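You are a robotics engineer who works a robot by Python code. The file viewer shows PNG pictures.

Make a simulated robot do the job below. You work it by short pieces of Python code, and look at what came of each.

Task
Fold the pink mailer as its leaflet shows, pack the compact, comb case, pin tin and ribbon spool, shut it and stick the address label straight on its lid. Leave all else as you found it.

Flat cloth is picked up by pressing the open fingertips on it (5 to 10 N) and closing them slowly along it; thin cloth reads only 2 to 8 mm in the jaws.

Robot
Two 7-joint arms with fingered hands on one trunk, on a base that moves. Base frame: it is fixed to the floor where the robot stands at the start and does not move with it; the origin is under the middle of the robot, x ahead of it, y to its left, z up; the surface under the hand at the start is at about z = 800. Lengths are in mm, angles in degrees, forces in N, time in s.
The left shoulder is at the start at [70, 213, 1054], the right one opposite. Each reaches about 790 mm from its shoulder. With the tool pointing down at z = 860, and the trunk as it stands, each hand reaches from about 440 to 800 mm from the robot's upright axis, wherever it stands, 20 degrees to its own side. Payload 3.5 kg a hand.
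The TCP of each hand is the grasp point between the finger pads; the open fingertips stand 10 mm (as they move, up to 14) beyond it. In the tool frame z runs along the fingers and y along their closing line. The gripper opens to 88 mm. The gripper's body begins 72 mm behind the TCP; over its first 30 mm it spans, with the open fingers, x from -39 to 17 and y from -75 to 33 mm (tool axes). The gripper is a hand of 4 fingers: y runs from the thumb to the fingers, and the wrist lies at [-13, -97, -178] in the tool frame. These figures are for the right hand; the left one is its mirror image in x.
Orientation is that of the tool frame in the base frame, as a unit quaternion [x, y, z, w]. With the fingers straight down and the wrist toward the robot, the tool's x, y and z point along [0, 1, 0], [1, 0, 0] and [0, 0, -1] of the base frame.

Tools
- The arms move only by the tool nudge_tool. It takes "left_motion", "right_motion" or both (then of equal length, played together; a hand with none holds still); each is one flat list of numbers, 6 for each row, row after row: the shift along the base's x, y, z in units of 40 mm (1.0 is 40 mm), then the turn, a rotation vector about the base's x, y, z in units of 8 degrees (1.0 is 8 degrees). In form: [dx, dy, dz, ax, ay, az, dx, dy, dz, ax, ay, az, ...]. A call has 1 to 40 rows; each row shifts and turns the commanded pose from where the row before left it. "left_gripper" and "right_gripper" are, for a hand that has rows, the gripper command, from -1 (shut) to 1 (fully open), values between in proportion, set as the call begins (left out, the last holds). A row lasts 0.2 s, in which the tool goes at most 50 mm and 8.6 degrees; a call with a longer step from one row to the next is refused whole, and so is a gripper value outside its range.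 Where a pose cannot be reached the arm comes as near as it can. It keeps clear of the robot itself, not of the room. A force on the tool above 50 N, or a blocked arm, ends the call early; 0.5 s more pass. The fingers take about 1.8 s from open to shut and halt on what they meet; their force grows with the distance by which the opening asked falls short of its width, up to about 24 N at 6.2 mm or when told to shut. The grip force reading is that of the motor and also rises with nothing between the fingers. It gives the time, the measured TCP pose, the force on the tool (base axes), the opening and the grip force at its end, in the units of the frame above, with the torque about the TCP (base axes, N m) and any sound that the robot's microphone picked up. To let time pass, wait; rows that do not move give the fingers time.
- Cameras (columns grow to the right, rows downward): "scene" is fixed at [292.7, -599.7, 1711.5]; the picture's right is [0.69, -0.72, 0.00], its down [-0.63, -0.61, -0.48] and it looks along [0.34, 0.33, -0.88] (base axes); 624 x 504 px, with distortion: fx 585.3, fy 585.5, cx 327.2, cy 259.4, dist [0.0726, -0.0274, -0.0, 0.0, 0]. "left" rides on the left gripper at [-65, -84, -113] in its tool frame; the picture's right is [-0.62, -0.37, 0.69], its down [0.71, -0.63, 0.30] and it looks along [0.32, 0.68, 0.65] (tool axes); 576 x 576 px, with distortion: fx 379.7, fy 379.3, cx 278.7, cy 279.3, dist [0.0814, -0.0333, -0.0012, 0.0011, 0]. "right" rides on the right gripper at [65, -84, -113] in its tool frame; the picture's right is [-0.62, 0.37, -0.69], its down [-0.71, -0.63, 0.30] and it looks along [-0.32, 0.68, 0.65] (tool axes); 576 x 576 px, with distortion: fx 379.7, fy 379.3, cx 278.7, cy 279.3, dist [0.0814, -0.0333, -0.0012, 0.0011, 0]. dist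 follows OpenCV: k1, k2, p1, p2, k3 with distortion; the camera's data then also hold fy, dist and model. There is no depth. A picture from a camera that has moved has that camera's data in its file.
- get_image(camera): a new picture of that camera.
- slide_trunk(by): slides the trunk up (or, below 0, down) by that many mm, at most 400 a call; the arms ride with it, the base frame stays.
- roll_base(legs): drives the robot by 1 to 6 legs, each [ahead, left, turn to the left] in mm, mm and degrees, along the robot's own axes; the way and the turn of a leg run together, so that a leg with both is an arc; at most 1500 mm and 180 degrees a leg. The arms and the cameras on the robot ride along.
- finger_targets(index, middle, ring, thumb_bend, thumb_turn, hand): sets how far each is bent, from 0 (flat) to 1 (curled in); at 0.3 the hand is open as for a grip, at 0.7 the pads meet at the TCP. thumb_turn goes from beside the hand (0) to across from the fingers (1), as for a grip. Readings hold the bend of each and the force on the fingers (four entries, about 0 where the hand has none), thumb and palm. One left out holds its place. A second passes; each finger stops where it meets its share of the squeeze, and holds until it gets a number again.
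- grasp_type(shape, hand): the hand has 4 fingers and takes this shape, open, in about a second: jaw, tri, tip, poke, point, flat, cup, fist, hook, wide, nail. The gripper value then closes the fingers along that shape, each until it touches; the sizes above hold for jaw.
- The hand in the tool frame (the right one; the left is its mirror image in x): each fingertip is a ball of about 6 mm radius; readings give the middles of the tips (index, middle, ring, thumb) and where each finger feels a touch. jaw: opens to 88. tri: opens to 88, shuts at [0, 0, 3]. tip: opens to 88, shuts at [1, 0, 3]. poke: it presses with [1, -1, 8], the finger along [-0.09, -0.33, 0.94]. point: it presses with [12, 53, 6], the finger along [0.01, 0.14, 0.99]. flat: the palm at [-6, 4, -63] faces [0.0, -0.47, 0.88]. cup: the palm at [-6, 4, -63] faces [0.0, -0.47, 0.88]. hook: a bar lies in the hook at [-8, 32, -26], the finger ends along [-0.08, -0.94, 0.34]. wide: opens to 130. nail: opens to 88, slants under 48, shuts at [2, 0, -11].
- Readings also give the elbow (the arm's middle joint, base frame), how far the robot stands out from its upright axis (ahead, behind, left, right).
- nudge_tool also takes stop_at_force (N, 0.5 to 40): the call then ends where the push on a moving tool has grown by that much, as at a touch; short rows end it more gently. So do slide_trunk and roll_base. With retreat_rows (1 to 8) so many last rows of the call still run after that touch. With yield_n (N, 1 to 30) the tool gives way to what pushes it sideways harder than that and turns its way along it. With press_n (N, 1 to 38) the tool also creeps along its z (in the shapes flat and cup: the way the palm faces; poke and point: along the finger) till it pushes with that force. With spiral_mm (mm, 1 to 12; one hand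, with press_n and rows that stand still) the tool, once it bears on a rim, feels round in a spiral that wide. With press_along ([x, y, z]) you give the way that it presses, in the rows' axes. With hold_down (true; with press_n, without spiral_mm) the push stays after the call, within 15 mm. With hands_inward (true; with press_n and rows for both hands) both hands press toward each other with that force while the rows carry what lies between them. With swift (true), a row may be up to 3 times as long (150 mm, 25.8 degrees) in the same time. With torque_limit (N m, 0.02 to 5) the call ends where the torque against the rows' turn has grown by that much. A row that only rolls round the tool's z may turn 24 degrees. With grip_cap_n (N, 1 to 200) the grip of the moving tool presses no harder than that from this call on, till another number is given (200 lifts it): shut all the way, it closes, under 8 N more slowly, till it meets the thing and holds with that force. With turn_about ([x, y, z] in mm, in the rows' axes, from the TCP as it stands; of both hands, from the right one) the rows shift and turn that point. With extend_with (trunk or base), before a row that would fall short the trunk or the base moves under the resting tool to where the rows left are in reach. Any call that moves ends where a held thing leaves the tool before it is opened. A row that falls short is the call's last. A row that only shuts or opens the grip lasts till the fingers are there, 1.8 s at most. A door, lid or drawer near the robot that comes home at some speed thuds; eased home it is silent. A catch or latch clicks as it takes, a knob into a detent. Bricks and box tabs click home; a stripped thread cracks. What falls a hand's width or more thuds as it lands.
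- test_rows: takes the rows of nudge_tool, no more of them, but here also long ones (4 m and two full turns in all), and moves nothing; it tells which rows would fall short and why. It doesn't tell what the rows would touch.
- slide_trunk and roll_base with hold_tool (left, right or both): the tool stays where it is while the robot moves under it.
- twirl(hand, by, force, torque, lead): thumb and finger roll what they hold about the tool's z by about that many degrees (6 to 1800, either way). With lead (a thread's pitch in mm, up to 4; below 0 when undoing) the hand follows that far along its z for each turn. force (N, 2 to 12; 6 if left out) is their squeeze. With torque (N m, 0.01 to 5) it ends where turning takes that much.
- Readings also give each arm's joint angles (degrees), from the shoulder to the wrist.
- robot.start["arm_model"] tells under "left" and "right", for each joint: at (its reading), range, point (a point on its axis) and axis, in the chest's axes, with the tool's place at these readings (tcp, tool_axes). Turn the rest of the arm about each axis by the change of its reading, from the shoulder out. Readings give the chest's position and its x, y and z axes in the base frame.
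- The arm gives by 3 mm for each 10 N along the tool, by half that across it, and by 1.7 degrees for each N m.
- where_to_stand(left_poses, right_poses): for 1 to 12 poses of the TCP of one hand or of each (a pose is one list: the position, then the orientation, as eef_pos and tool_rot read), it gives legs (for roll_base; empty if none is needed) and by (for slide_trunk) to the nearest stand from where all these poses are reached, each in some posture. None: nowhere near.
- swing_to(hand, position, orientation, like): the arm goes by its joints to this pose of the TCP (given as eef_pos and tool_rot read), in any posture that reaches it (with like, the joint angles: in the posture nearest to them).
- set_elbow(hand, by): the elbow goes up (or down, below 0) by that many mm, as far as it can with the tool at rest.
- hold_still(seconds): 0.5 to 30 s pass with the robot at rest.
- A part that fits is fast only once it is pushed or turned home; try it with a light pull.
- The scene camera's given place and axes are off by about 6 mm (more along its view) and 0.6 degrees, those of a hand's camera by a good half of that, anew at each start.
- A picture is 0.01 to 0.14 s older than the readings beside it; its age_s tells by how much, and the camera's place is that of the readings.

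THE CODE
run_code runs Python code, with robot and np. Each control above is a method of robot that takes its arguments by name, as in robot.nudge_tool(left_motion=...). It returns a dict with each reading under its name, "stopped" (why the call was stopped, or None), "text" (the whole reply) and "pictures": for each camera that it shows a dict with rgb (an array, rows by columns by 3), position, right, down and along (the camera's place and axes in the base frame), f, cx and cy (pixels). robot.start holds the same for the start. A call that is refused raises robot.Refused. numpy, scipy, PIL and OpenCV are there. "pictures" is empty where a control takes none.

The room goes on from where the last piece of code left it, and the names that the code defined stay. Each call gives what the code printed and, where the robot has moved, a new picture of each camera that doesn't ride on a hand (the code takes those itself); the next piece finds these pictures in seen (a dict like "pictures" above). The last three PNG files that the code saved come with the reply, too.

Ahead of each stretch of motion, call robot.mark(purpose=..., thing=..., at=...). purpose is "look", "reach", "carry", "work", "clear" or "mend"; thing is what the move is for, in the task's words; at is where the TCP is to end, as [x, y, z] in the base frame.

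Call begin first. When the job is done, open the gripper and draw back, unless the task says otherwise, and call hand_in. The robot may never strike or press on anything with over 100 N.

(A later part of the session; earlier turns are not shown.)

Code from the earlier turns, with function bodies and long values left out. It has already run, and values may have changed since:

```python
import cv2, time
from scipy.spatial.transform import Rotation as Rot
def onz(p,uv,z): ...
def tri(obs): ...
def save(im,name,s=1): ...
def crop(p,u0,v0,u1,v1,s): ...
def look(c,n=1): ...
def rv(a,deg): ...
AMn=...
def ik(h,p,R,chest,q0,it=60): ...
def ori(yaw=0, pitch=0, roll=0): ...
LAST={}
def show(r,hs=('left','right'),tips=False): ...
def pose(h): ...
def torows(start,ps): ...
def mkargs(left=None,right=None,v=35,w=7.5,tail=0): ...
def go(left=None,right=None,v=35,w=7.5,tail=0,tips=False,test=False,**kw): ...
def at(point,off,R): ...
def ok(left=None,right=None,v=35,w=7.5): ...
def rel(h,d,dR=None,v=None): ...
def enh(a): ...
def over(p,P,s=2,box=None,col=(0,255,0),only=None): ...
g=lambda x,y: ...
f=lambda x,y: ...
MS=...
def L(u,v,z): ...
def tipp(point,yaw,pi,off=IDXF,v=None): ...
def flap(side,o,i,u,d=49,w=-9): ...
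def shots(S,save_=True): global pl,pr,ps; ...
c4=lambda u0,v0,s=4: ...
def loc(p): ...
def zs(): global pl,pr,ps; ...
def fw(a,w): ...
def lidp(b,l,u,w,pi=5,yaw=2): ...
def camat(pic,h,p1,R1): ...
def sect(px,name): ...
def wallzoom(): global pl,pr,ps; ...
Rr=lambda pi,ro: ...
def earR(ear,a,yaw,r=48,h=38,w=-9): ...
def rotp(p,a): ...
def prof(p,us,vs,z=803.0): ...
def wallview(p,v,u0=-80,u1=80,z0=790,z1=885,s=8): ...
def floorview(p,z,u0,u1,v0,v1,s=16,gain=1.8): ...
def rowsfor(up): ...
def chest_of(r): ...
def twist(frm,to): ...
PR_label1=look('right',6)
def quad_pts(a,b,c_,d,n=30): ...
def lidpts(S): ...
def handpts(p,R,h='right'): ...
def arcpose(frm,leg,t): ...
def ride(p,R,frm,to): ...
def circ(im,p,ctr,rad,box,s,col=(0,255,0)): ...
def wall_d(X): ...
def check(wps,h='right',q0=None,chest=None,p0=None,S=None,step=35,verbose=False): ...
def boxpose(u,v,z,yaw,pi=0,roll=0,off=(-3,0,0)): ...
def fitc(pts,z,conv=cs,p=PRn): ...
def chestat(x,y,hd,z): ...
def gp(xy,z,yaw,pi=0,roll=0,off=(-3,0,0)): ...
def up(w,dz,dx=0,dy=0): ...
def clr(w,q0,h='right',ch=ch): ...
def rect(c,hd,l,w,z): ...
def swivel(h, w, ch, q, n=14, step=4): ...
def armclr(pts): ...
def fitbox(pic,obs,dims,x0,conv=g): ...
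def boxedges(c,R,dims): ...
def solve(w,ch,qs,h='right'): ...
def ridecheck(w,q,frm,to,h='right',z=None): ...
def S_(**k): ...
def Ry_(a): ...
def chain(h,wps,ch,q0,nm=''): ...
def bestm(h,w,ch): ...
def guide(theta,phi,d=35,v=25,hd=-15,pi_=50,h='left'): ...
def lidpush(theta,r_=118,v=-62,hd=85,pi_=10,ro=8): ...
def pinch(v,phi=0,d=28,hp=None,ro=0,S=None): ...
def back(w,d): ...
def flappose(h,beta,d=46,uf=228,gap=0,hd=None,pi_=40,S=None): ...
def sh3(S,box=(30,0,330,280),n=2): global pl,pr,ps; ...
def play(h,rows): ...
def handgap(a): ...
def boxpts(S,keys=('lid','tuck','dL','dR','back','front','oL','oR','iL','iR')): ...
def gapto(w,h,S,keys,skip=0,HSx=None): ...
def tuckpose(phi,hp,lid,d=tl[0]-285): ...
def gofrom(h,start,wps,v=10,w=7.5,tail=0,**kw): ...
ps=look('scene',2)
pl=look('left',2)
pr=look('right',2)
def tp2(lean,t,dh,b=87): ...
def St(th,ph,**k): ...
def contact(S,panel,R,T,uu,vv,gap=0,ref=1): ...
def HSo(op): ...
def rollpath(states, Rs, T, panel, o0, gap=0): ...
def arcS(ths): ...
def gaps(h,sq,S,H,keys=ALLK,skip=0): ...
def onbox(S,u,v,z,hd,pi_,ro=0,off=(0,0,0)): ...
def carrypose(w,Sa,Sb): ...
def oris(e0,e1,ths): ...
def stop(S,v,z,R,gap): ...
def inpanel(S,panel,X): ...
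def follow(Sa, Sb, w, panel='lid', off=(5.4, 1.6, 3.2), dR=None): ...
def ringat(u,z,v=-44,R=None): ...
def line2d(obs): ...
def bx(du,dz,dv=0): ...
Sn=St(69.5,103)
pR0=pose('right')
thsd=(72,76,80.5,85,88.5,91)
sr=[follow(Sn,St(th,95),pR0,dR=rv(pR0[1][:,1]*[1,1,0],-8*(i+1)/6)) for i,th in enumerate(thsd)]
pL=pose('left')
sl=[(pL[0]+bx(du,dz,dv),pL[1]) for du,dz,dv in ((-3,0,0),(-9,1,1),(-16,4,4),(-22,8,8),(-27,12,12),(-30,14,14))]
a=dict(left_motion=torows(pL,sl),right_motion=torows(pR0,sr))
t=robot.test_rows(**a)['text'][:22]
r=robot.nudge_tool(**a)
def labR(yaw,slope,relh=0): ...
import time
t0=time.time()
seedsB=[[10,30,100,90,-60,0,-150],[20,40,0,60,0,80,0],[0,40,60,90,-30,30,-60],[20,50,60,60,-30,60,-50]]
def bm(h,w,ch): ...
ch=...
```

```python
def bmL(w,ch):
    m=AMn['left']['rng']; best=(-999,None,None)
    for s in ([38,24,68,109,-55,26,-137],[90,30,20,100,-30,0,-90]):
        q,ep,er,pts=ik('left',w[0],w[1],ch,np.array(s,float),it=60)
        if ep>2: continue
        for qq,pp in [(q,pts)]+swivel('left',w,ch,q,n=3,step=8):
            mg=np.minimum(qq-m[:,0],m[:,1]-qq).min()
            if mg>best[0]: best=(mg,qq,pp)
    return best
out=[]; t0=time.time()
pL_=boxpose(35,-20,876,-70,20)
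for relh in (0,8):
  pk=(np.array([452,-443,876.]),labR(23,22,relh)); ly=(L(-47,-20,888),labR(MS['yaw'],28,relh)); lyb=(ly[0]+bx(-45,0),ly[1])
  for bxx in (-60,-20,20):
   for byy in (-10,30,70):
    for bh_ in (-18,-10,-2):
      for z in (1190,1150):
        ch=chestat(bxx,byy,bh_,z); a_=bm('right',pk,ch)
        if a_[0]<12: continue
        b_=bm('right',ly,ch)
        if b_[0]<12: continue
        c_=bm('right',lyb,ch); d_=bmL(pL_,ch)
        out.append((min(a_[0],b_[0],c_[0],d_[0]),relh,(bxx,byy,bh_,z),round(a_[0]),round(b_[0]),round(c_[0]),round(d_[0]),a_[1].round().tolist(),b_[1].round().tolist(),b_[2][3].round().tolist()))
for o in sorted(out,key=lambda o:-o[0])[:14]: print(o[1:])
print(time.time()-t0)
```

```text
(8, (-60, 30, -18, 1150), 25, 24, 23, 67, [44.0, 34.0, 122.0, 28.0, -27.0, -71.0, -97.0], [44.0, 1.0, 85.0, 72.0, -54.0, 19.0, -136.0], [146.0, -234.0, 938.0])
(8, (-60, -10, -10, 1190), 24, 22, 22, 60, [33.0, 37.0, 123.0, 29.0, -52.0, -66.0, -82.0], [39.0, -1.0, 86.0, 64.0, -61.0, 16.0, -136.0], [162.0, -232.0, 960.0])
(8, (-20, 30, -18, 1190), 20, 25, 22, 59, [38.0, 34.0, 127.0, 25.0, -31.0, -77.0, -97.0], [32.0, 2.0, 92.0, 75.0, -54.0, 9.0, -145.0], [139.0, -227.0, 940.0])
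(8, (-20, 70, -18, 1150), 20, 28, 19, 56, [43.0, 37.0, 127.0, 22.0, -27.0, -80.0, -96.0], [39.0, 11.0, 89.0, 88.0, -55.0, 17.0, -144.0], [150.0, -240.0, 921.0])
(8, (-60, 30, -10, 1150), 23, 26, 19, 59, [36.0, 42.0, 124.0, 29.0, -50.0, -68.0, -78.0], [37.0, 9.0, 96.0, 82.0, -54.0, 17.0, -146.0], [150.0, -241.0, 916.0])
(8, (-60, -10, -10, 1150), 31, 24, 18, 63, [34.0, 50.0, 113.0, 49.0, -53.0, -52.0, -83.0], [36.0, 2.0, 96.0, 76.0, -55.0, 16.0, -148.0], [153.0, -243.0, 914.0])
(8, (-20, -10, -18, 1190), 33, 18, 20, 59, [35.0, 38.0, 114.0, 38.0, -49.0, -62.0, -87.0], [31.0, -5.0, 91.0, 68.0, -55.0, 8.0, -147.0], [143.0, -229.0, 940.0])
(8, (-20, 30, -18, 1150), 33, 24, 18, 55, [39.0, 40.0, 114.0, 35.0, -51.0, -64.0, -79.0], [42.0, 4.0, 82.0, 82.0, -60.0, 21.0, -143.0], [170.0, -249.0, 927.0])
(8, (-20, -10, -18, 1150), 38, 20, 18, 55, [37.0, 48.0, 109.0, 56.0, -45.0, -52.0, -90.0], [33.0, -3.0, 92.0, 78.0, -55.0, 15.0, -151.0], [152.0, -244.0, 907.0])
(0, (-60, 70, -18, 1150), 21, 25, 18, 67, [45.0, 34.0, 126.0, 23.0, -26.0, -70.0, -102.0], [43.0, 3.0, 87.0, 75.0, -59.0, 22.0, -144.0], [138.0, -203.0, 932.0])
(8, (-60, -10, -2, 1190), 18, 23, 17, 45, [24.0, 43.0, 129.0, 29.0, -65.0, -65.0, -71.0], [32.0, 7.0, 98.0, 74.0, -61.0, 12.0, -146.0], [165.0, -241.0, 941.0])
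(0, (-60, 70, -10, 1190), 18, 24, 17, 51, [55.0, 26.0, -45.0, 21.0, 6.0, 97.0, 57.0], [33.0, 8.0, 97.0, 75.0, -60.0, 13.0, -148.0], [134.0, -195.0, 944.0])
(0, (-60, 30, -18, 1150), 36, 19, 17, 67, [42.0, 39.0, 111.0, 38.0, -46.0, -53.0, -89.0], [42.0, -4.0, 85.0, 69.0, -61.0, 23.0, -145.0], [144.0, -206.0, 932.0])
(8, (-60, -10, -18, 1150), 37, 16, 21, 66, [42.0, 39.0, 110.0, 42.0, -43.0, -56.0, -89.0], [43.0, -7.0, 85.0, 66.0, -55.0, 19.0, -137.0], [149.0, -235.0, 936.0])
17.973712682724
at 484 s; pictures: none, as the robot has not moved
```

```python
frm=np.array(LAST['robot x, y, heading'],float); to=np.array([-50.,35,-16]); DZ=-85
PI=(np.array([375.,-440,935]),ori(30,58)); PLw=(np.array([480.,160,955]),ori(-62,28))
def unride(w): 
    p,R=ride(w[0],w[1],to,frm); return (p+np.array([0,0,-DZ]),R)
wRp=unride(PI); wLp=unride(PLw); print(wRp[0],wLp[0])
MS.update(lid=90,b=90,t=86,dL=89,dR=89)
wr=[rel('right',(0,-2,14),v=9),rel('right',(4,-20,55),v=25),wRp]
wl=[rel('left',(-4,30,35)),wLp]
a=mkargs(wl,wr,v=38,w=7.5); print(len(a['left_motion'])//6,robot.test_rows(**a)['text'][:400],handgap(a))
qR=check(wr,'right'); qL=check(wl,'left')
ridecheck(wRp,qR,frm,to,'right'); ridecheck(wLp,qL,frm,to,'left')
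ch=chestat(*to,1160)
pk=(np.array([452,-443,876.]),labR(23,22)); 
chain('right',[PI,back(pk,60),pk,up(pk,60),(np.array([470,-200,960.]),labR(12,25)),(L(-47,-20,940),labR(MS['yaw'],28)),(L(-47,-20,888),labR(MS['yaw'],28))],ch,qR)
```

```text
[ 629.52 -226.57 1020.  ] [ 518.79  372.4  1040.  ]
12 every row is in reach
left fingertips at the last pose, as now bent (base frame): [[536.0, 351.0, 1053.0], [545.0, 361.0, 1053.0], [553.0, 373.0, 1056.0], [497.0, 392.0, 1024.0]]
right fingertips at the last pose, as now bent (base frame): [[626.0, -220.0, 1017.0], [637.0, -230.0, 1016.0], [647.0, -239.0, 1019.0], [630.0, -227.0, 1017.0]] [71, 77, 81, 97, 139, 187, 240, 296, 355, 414, 475, 536]
0 [571. -11. 892.] stand hand/arm [211. 213.] lid hand/arm [  3. 151.] wall 421.0 ikerr 0 q [103.  21.  10.  84. -37. -23. -90.] elbow [ 433. -218. 1283.]
1 [575. -29. 933.] stand hand/arm [213. 215.] lid hand/arm [ 24. 173.] wall 417.0 ikerr 0 q [111.  24.   8.  88. -37. -26. -89.] elbow [ 422. -231. 1316.]
2 [ 630. -227. 1020.] stand hand/arm [138. 198.] lid hand/arm [ 65. 214.] wall 339.0 ikerr 0 q [ 77.  62.  40.  64. -76. -28. -68.] elbow [ 316. -376. 1190.]
0 [424.  28. 922.] stand hand/arm [371. 561.] lid hand/arm [ 55. 171.] wall 565.0 ikerr 0 q [  41.   31.   67.  120.  -55.   28. -139.] elbow [ 274.  431. 1041.]
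1 [ 519.  372. 1040.] stand hand/arm [412. 599.] lid hand/arm [ 78. 188.] wall 485.0 ikerr 0 q [  91.   88.   74.  115.   14.  -14. -104.] elbow [ 136.  584. 1241.]
ride [-112.0, -47.2, -20.4] stand [138. 204.] lid [208. 320.] wall 168.0 end [ 375. -440. 1020.]
ride [-112.0, -47.2, -20.4] stand [491. 684.] lid [150. 293.] wall 485.0 end [ 480.  160. 1040.]
 r [ 375. -440.  935.] err 0 0 marg 8.0 [ 78.  63.  38.  66. -76. -28. -69.] elb [  29. -473. 1107.]
 r [ 401. -465.  898.] err 0 0 marg 2.0 [ 42.  44.  88.  27. -82. -40. -56.] elb [  59. -410.  988.]
 r [ 452. -443.  876.] err 0 0 marg 20.0 [ 41.  34. 110.  22. -61. -59. -74.] elb [  94. -376.  971.]
 r [ 452. -443.  936.] err 0 0 marg 1.0 [ 60.  44.  54.  33. -83. -16. -55.] elb [  91. -424. 1033.]
 r [ 470. -200.  960.] err 0 0 marg 6.0 [  81.   36.   39.  103.  -78.   27. -118.] elb [ 152. -408. 1099.]
 r [517.  22. 940.] err 0 0 marg 7.0 [  65.   -3.   58.   78.  -77.   51. -135.] elb [ 221. -223. 1021.]
 r [517.  22. 888.] err 0 0 marg 9.0 [  58.   -5.   55.   67.  -75.   46. -128.] elb [ 204. -207.  992.]
at 484 s; pictures: scene
```

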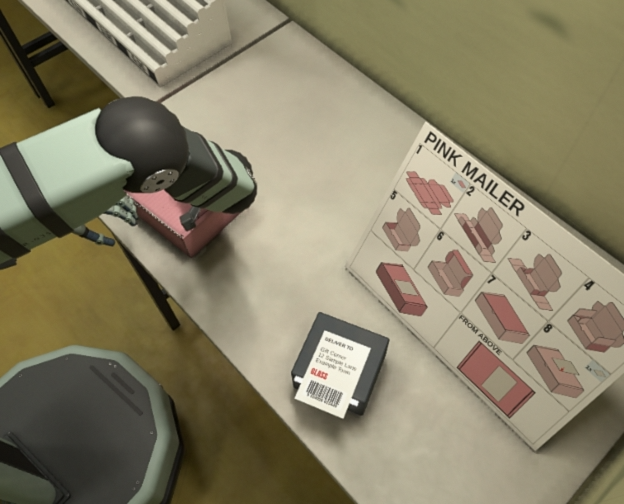

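```python
to=np.array([-45.,22,-17]); DZ=-90
PI=(np.array([372.,-440,935]),ori(30,58)); PLw=(np.array([480.,150,955]),ori(-62,28))
wRp=unride(PI); wLp=unride(PLw); print(wRp[0],wLp[0])
wr=[rel('right',(0,-2,14),v=9),rel('right',(4,-20,55),v=25),wRp]
wl=[rel('left',(-4,30,35)),wLp]
assert ok(wl,wr,v=38)
robot.mark(purpose='clear',thing='shut mailer; on toward the address label',at=[float(x) for x in wRp[0]])
r=go(wl,wr,v=38,left_gripper=-1)
sh3(MS); save(crop(ps,70,110,270,280,6),'a.png'); save(pl['rgb'],'b.png',2); save(pr['rgb'],'c.png',2)
```

```text
[ 622.42 -207.49 1025.  ] [ 507.7   381.24 1045.  ]
t 487.9 stopped: None
left [ 505.6  383.8 1044.9] yaw/pitch/roll [-40.6  28.5   0. ] F [-0.3, 0.3, -0.6] M [0.01, 0.0, 0.0] w 0.0 ff [0.0, 0.0, 0.0, 0.0, 0.0, 0.0] q [  94.   92.   71.  118.   15.  -15. -105.]
right [ 621.8 -206.6 1022.2] yaw/pitch/roll [51.6 57.9  0. ] F [1.0, -0.1, 0.6] M [-0.01, 0.03, 0.01] w 0.1 ff [0.0, 0.1, 0.1, 0.1, 0.1, 0.1] q [ 81.  63.  37.  72. -72. -28. -74.]
   left joints allow a turn about the tool's z of : [70.0, -70.0]
   right joints allow a turn about the tool's z of : [310.0, -100.0]
   stops so far : 1, the hardest at 51 N
at 488 s; pictures: scene, a.png, b.png, c.png
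```

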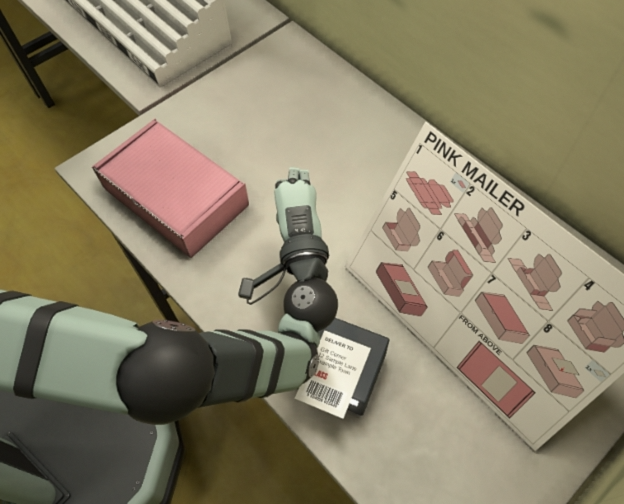

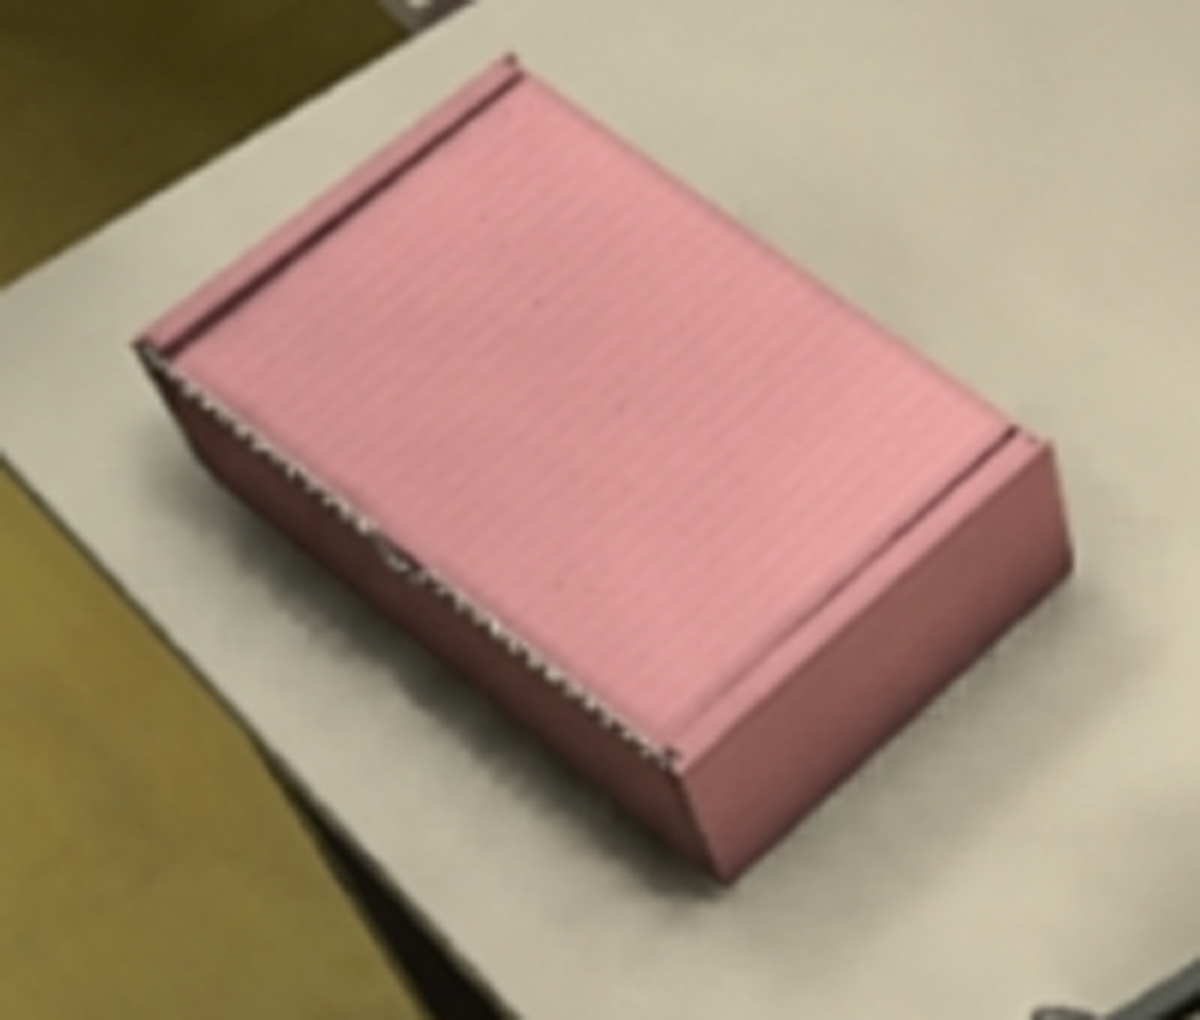

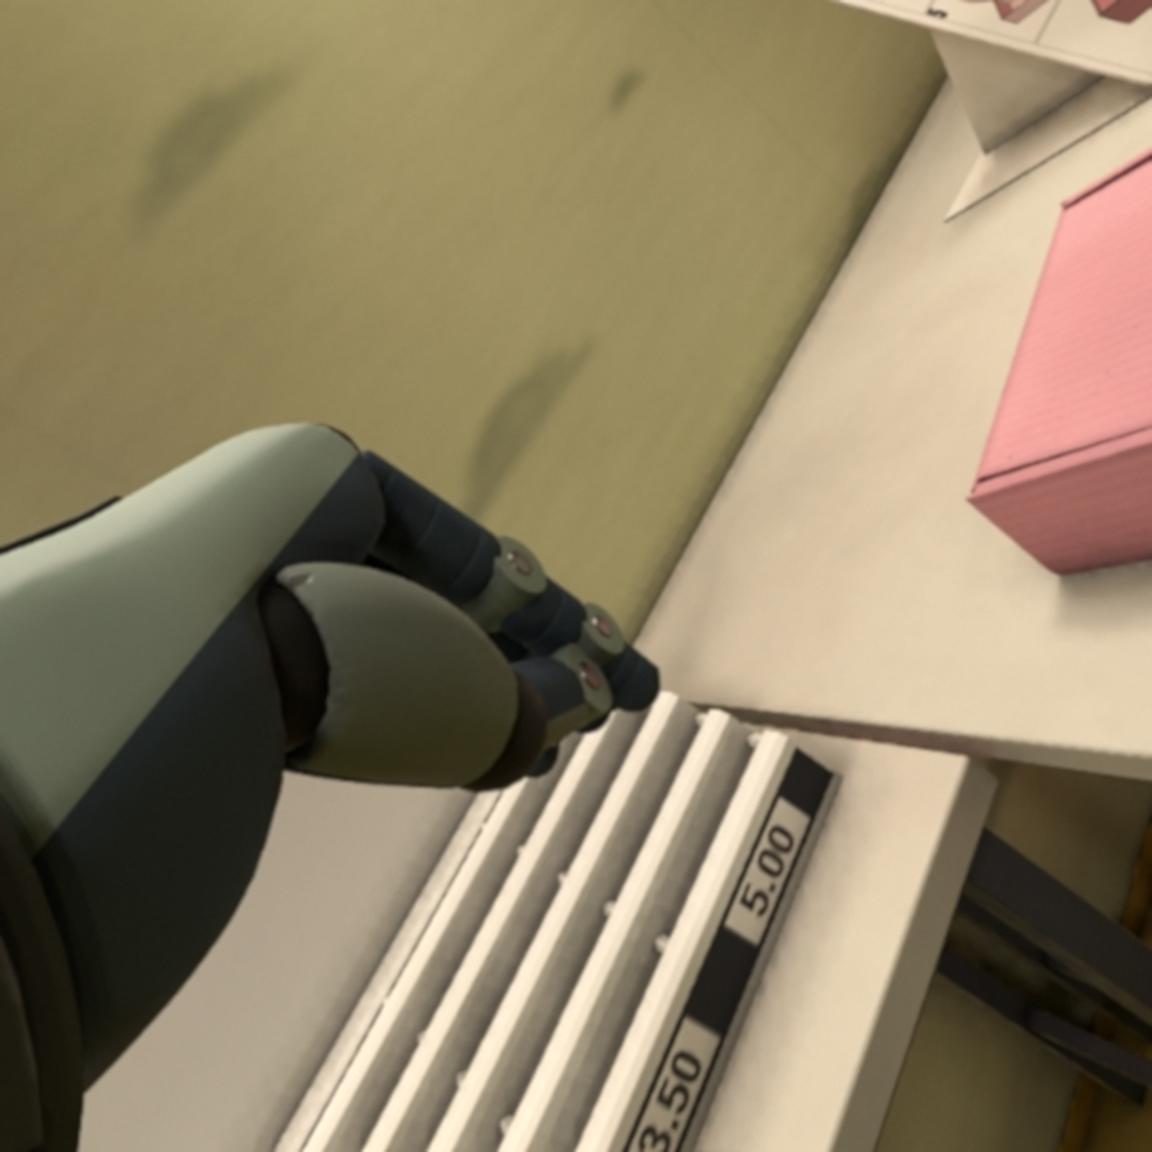

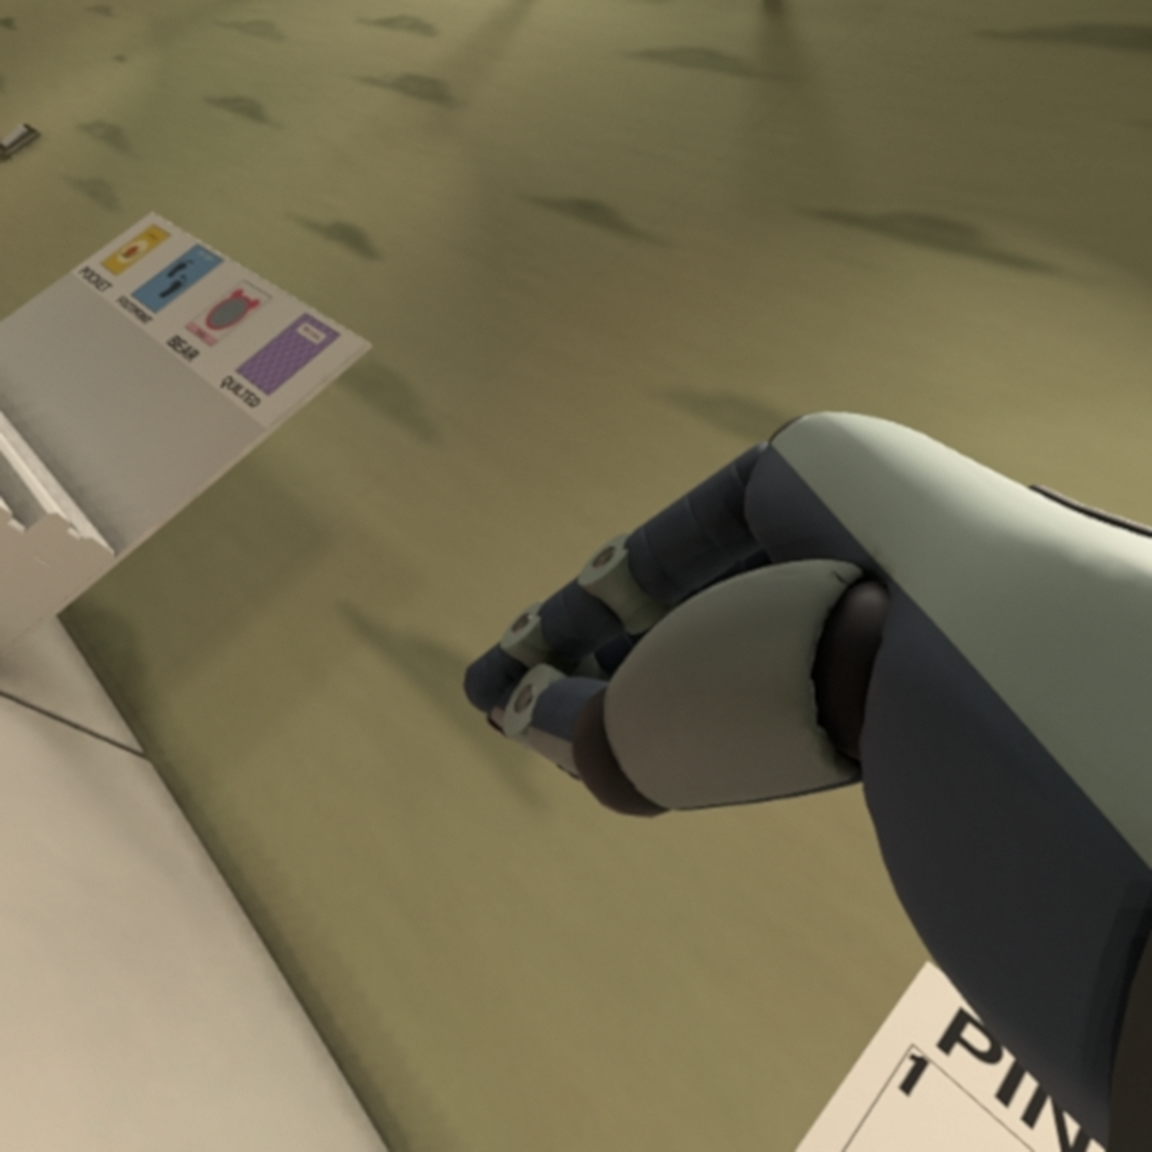

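```python
PS_shut=ps; ce=c4(70,110,6)
Cn=onz(ps,[ce(135,343),ce(510,53),ce(1053,443),ce(682,777)],871); print(Cn.round(1),Cn.mean(0),loc(Cn))
print([round(float(np.degrees(np.arctan2(*(Cn[j]-Cn[i])[[1,0]]))),1) for i,j in ((0,1),(3,2),(3,0),(2,1))],[round(float(np.linalg.norm(Cn[j]-Cn[i])),1) for i,j in ((0,1),(3,2),(3,0),(2,1))])
frm=np.array(LAST['robot x, y, heading'],float); leg=twist(frm,to); print(leg)
robot.mark(purpose='reach',thing='address label',at=[372.,-440.,935.])
r=robot.roll_base(legs=[leg]); show(r); print(r['robot x, y, heading'])
if r['stopped'] is None:
    r=robot.slide_trunk(by=float(1155-r['chest position'][2])); show(r); print(r['chest position'])
ps=look('scene',2); pr=look('right',2); pl=look('left',2); save(pr['rgb'],'a.png',2); save(pl['rgb'],'b.png',2)
```

```text
[[477.4 154.  871. ]
 [625.6 165.4 871. ]
 [642.7 -67.5 871. ]
 [493.3 -78.7 871. ]] [559.77  43.31 871.  ] [[ -74.8  115.4   68.5]
 [  73.8  114.    68.5]
 [  71.  -119.5   68.5]
 [ -78.8 -117.9   68.5]]
[4.4, 4.3, 93.9, 94.2] [148.7, 149.8, 233.2, 233.6]
[-105.2, -60.8, -21.4]
t 490.2 stopped: None
left [ 480.3  148.5 1045.6] yaw/pitch/roll [-62.2  28.4   0.1] F [-0.1, 0.0, 0.1] M [-0.03, -0.01, 0.04] w 0.0 ff [0.0, 0.0, 0.0, 0.0, 0.0, 0.1] q [  94.   92.   71.  118.   15.  -15. -105.]
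right [ 369.8 -441.4 1022.9] yaw/pitch/roll [30.1 57.9 -0. ] F [-0.1, 0.4, 0.4] M [-0.01, -0.02, -0.01] w 0.1 ff [0.1, 0.0, 0.1, 0.0, 0.0, 0.0] q [ 81.  63.  37.  72. -72. -28. -74.]
   stops so far : 1, the hardest at 51 N
[-44.9, 22.4, -17.2]
t 491.9 stopped: None
left [477.9 148.2 952.1] yaw/pitch/roll [-62.2  28.6   0.1] F [-0.2, -0.2, 0.1] M [0.0, -0.01, 0.01] w 0.0 ff [0.0, 0.1, 0.0, 0.0, 0.0, 0.0] q [  95.   92.   71.  118.   15.  -15. -105.]
right [ 368.9 -442.8  929.3] yaw/pitch/roll [30.1 57.9 -0. ] F [-0.2, 0.4, 0.6] M [0.03, -0.01, 0.0] w 0.1 ff [0.0, 0.0, 0.1, 0.1, 0.0, 0.0] q [ 81.  63.  37.  72. -73. -28. -74.]
   stops so far : 1, the hardest at 51 N
[-44.9, 19.6, 1155.0]
at 492 s; pictures: scene, a.png, b.png
```

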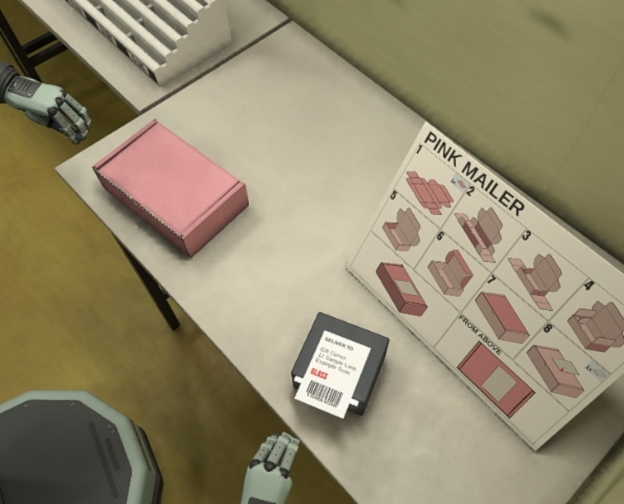

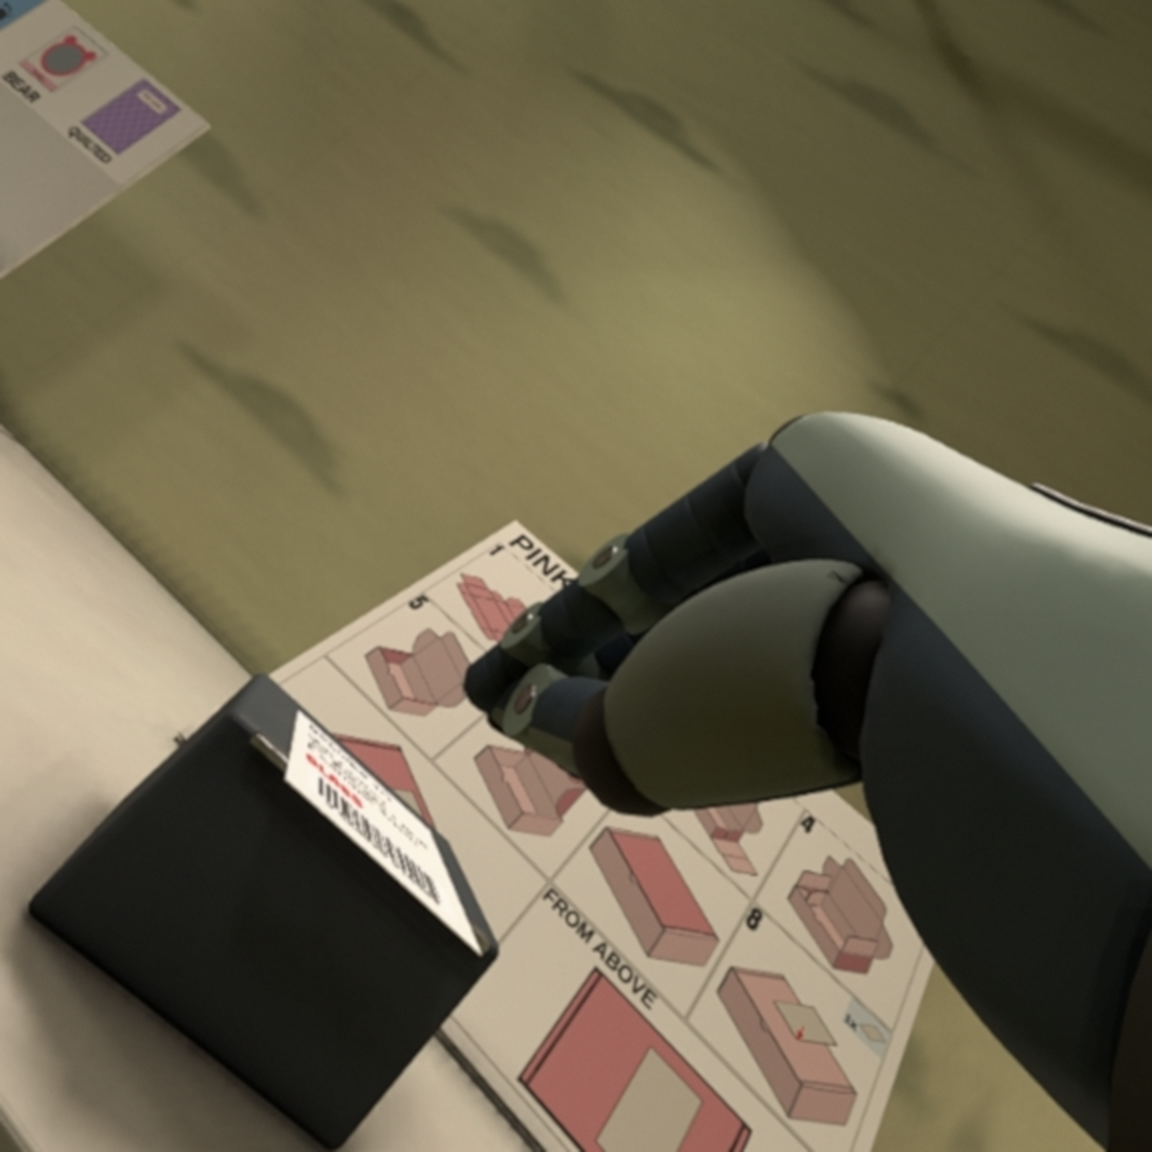

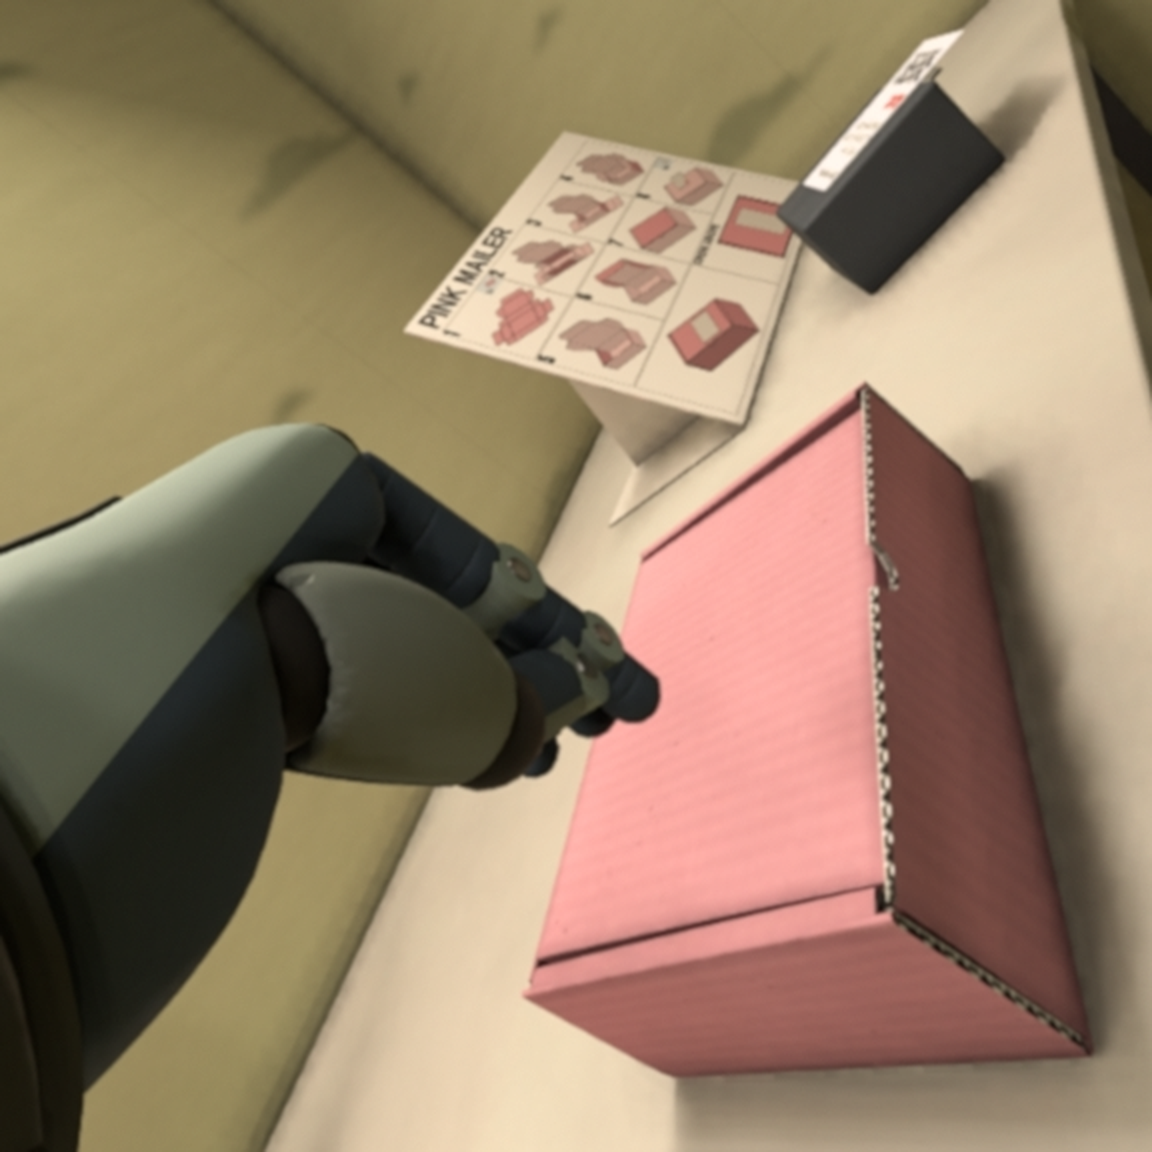

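```python
PR_l2=pr; PL_l2=pl; PS_l2=ps
save(crop(pr,110,325,270,490,7),'a.png'); save(crop(pl,380,0,510,155,7),'b.png'); save(crop(ps,440,310,560,430,9),'c.png')
cd=c4(280,300,8)
LC={}
for nm,s_,r_,l_ in (('NL',cd(116,790),g(285,778),g(949,43)),('NR',cd(511,950),g(480,955),g(964,30)),('FL',cd(356,241),g(299,711),g(823,191)),('FR',cd(729,386),g(432,826),g(803,184))):
    X,e=tri([(ps,s_),(pr,r_)]); X2,e2=tri([(ps,s_),(pr,r_),(pl,l_)]); LC[nm]=X; print(nm,X.round(1),np.round(e,1),X2.round(1),np.round(e2,1))
for nm,s_,r_ in (('barL',cd(112,645),g(250,741)),('barR',cd(620,850),g(487,955)),('topNL',cd(92,580),g(232,712)),('botNL',cd(112,700),g(30,910)),('botNR',cd(660,920),g(335,1150))):
    X,e=tri([(ps,s_),(pr,r_)]); print(nm,X.round(1),np.round(e,1))
print([round(float(np.degrees(np.arctan2(*(LC[j]-LC[i])[[1,0]]))),1) for i,j in (('NL','FL'),('NR','FR'),('NR','NL'),('FR','FL'))],[round(float(np.linalg.norm(LC[j]-LC[i])),1) for i,j in (('NL','FL'),('NR','FR'),('NR','NL'),('FR','FL'))])
```

```text
NL [ 432.7 -407.5  875.3] [1.4 1.4] [ 437.2 -406.9  875.7] [4.9 1.8 5.3]
NR [ 461.2 -478.   875.1] [0.8 0.8] [ 451.6 -477.2  870.2] [10.5  6.4 14.1]
FL [ 539.3 -365.4  875. ] [1.9 1.9] [ 538.7 -365.8  876.2] [1.9 2.2 1. ]
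FR [ 566.2 -436.2  877.3] [1. 1.] [ 565.9 -436.2  877.1] [1.1 1.  0.6]
barL [ 451.7 -387.2  871.6] [1.7 1.7]
barR [ 488.3 -480.6  872. ] [1.9 1.9]
topNL [ 457.6 -375.4  872.3] [1.2 1.2]
botNL [ 456.8 -377.1  801.7] [1.6 1.6]
botNR [ 499.7 -484.5  802.2] [1.4 1.4]
[21.6, 21.7, 112.0, 110.8] [114.7, 113.1, 76.0, 75.8]
at 492 s; pictures: a.png, b.png, c.png
```

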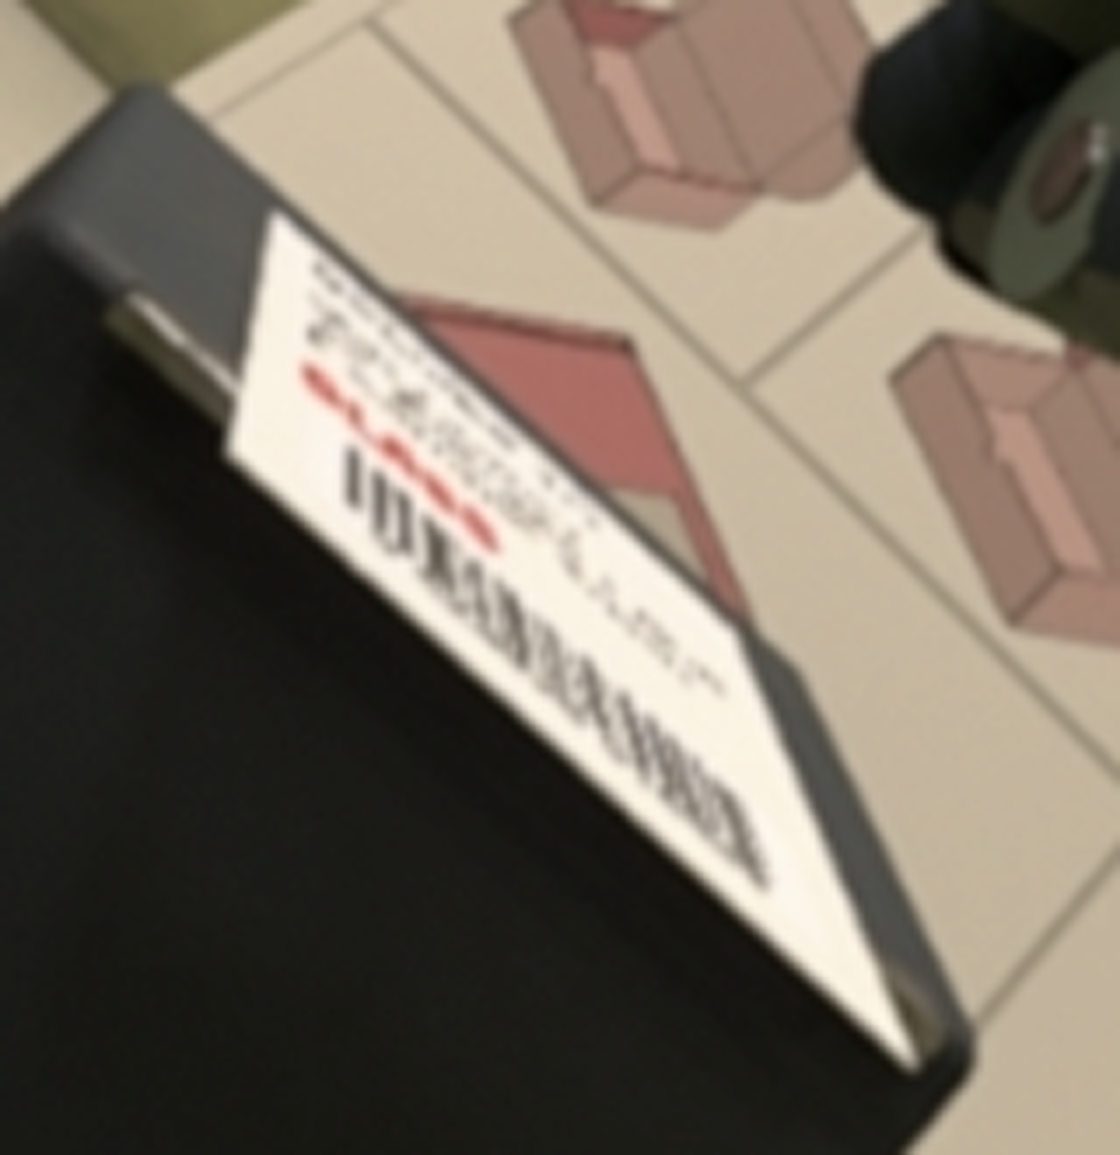

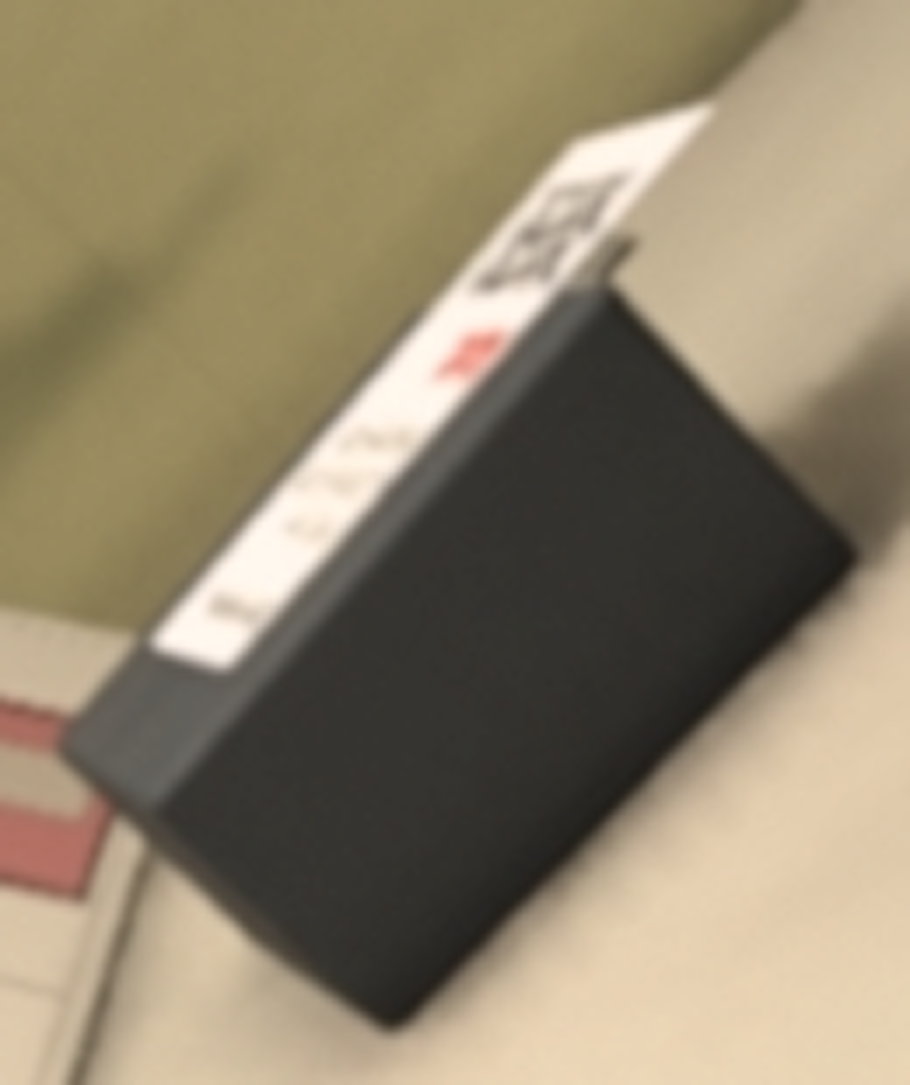

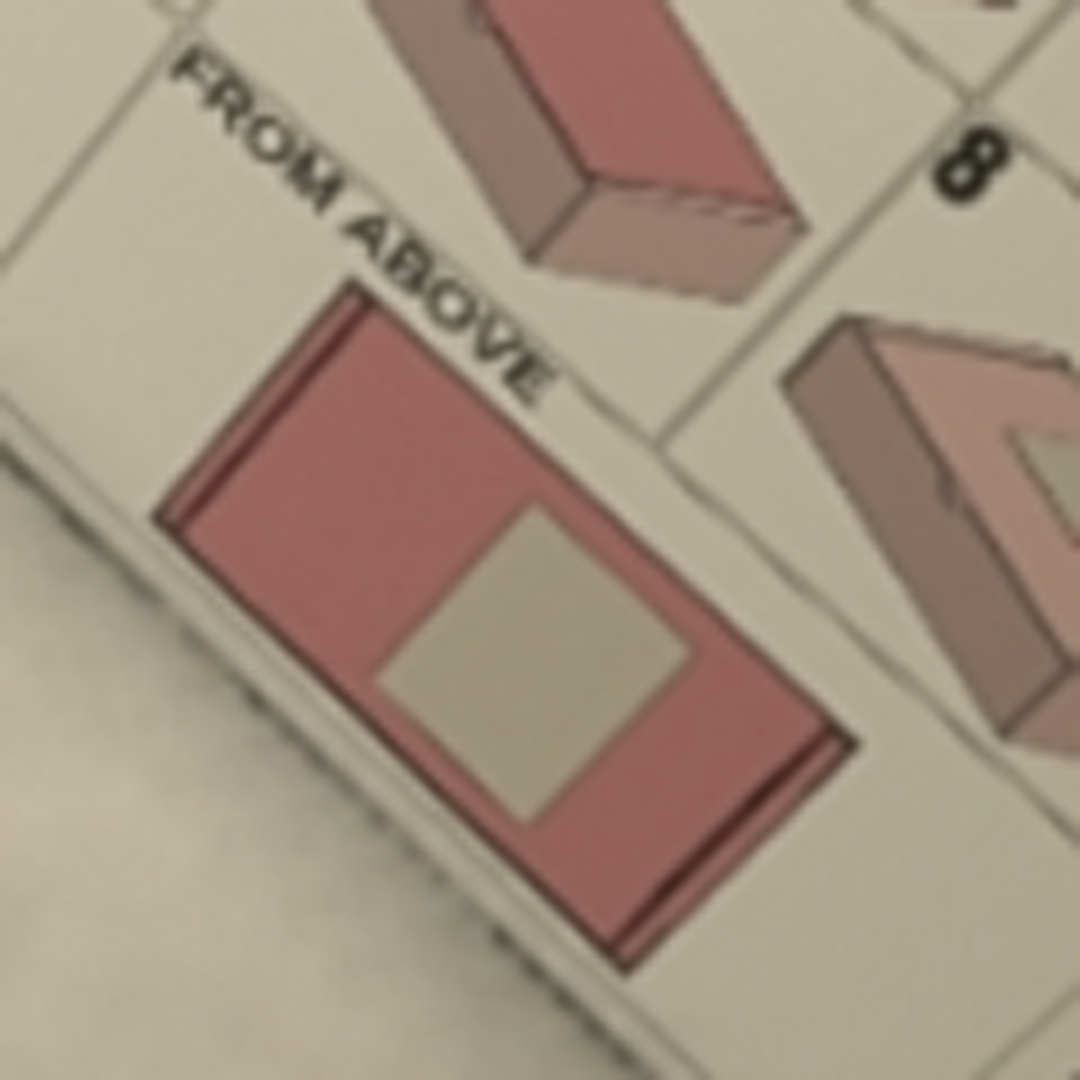

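```python
Hh=cv2.getPerspectiveTransform(np.float32([(354,281),(858,742),(626,973),(155,517)]),np.float32([(75,117),(75,-117),(-75,-117),(-75,117)]))
lab=cv2.perspectiveTransform(np.float32([[(535,499),(695,652),(527,828),(373,680)]]),Hh)[0]; print(lab.round(1),lab.mean(0))
MS.update(x=559.8,y=43.3,yaw=4.2)
LY=21.7; lax=np.array([np.cos(np.radians(LY)),np.sin(np.radians(LY)),0]); LN=(LC['NL']+LC['NR'])/2
Rp=labR(LY,24); pk=(at(LN+lax*12,(0,0,3),Rp),Rp); prk=(pk[0]-lax*42+[0,0,2],Rp)
print(pk[0])
wr=[(prk[0]-lax*14+[0,0,14],labR(LY+2,26)),prk]
lay=(at(L(-45,-20,889),(0,0,3),labR(MS['yaw'],28)),labR(MS['yaw'],28))
print(robot.test_rows(**mkargs(None,wr+[pk,up(pk,50,-10,-4),(np.array([440,-200,960.]),labR(12,26)),up(lay,50),lay,(lay[0]+bx(-45,0),lay[1])],v=40))['text'][:500])
chain('right',wr+[pk],chest_of(LAST),LAST['right_joint angles']);
```

```text
[[ 57.3  17.4]
 [ 55.4 -58.1]
 [-57.9 -58.3]
 [-58.   16.9]] [ -0.81 -20.51]
[ 455.51 -439.33  876.41]
every row is in reach
right fingertips at the last pose, as now bent (base frame): [[470.0, 21.0, 888.0], [473.0, 6.0, 889.0], [473.0, -6.0, 891.0], [469.0, 14.0, 889.0]]
 r [ 403. -460.  892.] err 0 0 marg 2.0 [ 57.  50.  56.  44. -82. -22. -63.] elb [  53. -454. 1029.]
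 r [ 416. -455.  878.] err 0 0 marg 2.0 [ 51.  44.  63.  34. -82. -22. -61.] elb [  63. -433. 1000.]
 r [ 456. -439.  876.] err 0 0 marg 7.0 [ 49.  36.  74.  24. -77. -30. -60.] elb [  91. -402.  980.]
at 492 s; pictures: scene
```

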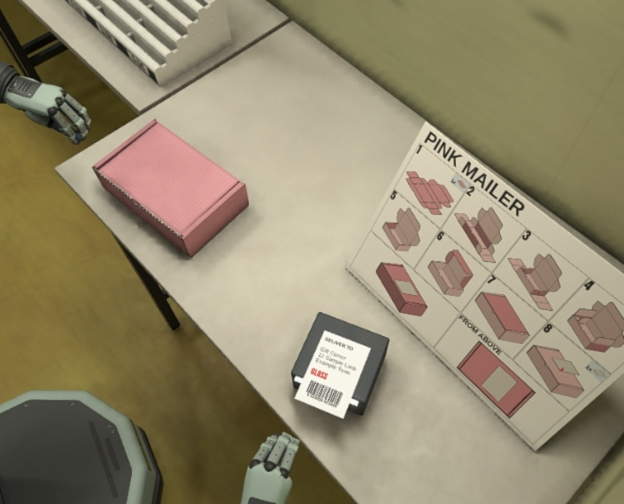

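```python
robot.mark(purpose='reach',thing='address label',at=[float(x) for x in pk[0]])
r=go(right=wr,v=14,w=5,right_gripper=-0.27,tips=True)
ps=look('scene',2); pr=look('right',2); pl=look('left',2)
LP={'lab':[LC[k] for k in ('NL','FL','FR','NR')]}
save(over(pr,LP,2),'a.png'); save(over(pl,LP,6,(400,0,576,150)),'b.png'); save(over(ps,LP,6,(250,300,410,500)),'c.png')
```

```text
t 493.6 stopped: None
left [480.  149.4 950.5] yaw/pitch/roll [-62.2  28.5  -0. ] F [-0.5, 0.9, -0.9] M [-0.01, 0.01, 0.02] w 0.0 ff [0.0, 0.0, 0.0, 0.1, 0.0, 0.0] q [  95.   92.   71.  118.   15.  -15. -105.]
   bend [0.73, 0.72, 0.71, 0.76, 1.0] tips [[-3.8, -5.1, -0.1], [7.0, 1.1, 2.0], [22.8, 1.5, -0.3], [0.3, 7.2, -1.8]] 
   W [[474.5, 151.6, 948.2], [487.1, 151.0, 949.3], [500.7, 159.0, 951.5], [482.8, 144.7, 955.5]]
right [ 416.4 -454.8  876.7] yaw/pitch/roll [21.7 66.3 -0. ] F [-0.8, -0.7, -0.7] M [0.0, 0.03, -0.03] w 32.4 ff [0.0, 0.0, 0.0, 0.0, 0.0, 0.0] q [ 48.  49.  78.  44. -74. -32. -71.]
   bend [0.55, 0.56, 0.55, 0.55, 1.0] tips [[4.6, 22.0, 2.0], [-10.4, 22.2, 2.7], [-23.2, 21.5, 1.2], [0.0, -22.9, 1.7]] 
   W [[424.6, -446.6, 896.0], [430.8, -460.2, 895.9], [434.0, -472.7, 895.9], [409.3, -457.6, 855.1]]
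   right joints allow a turn about the tool's z of : [350.0, -120.0]
   stops so far : 1, the hardest at 51 N
at 494 s; pictures: scene, a.png, b.png, c.png
```

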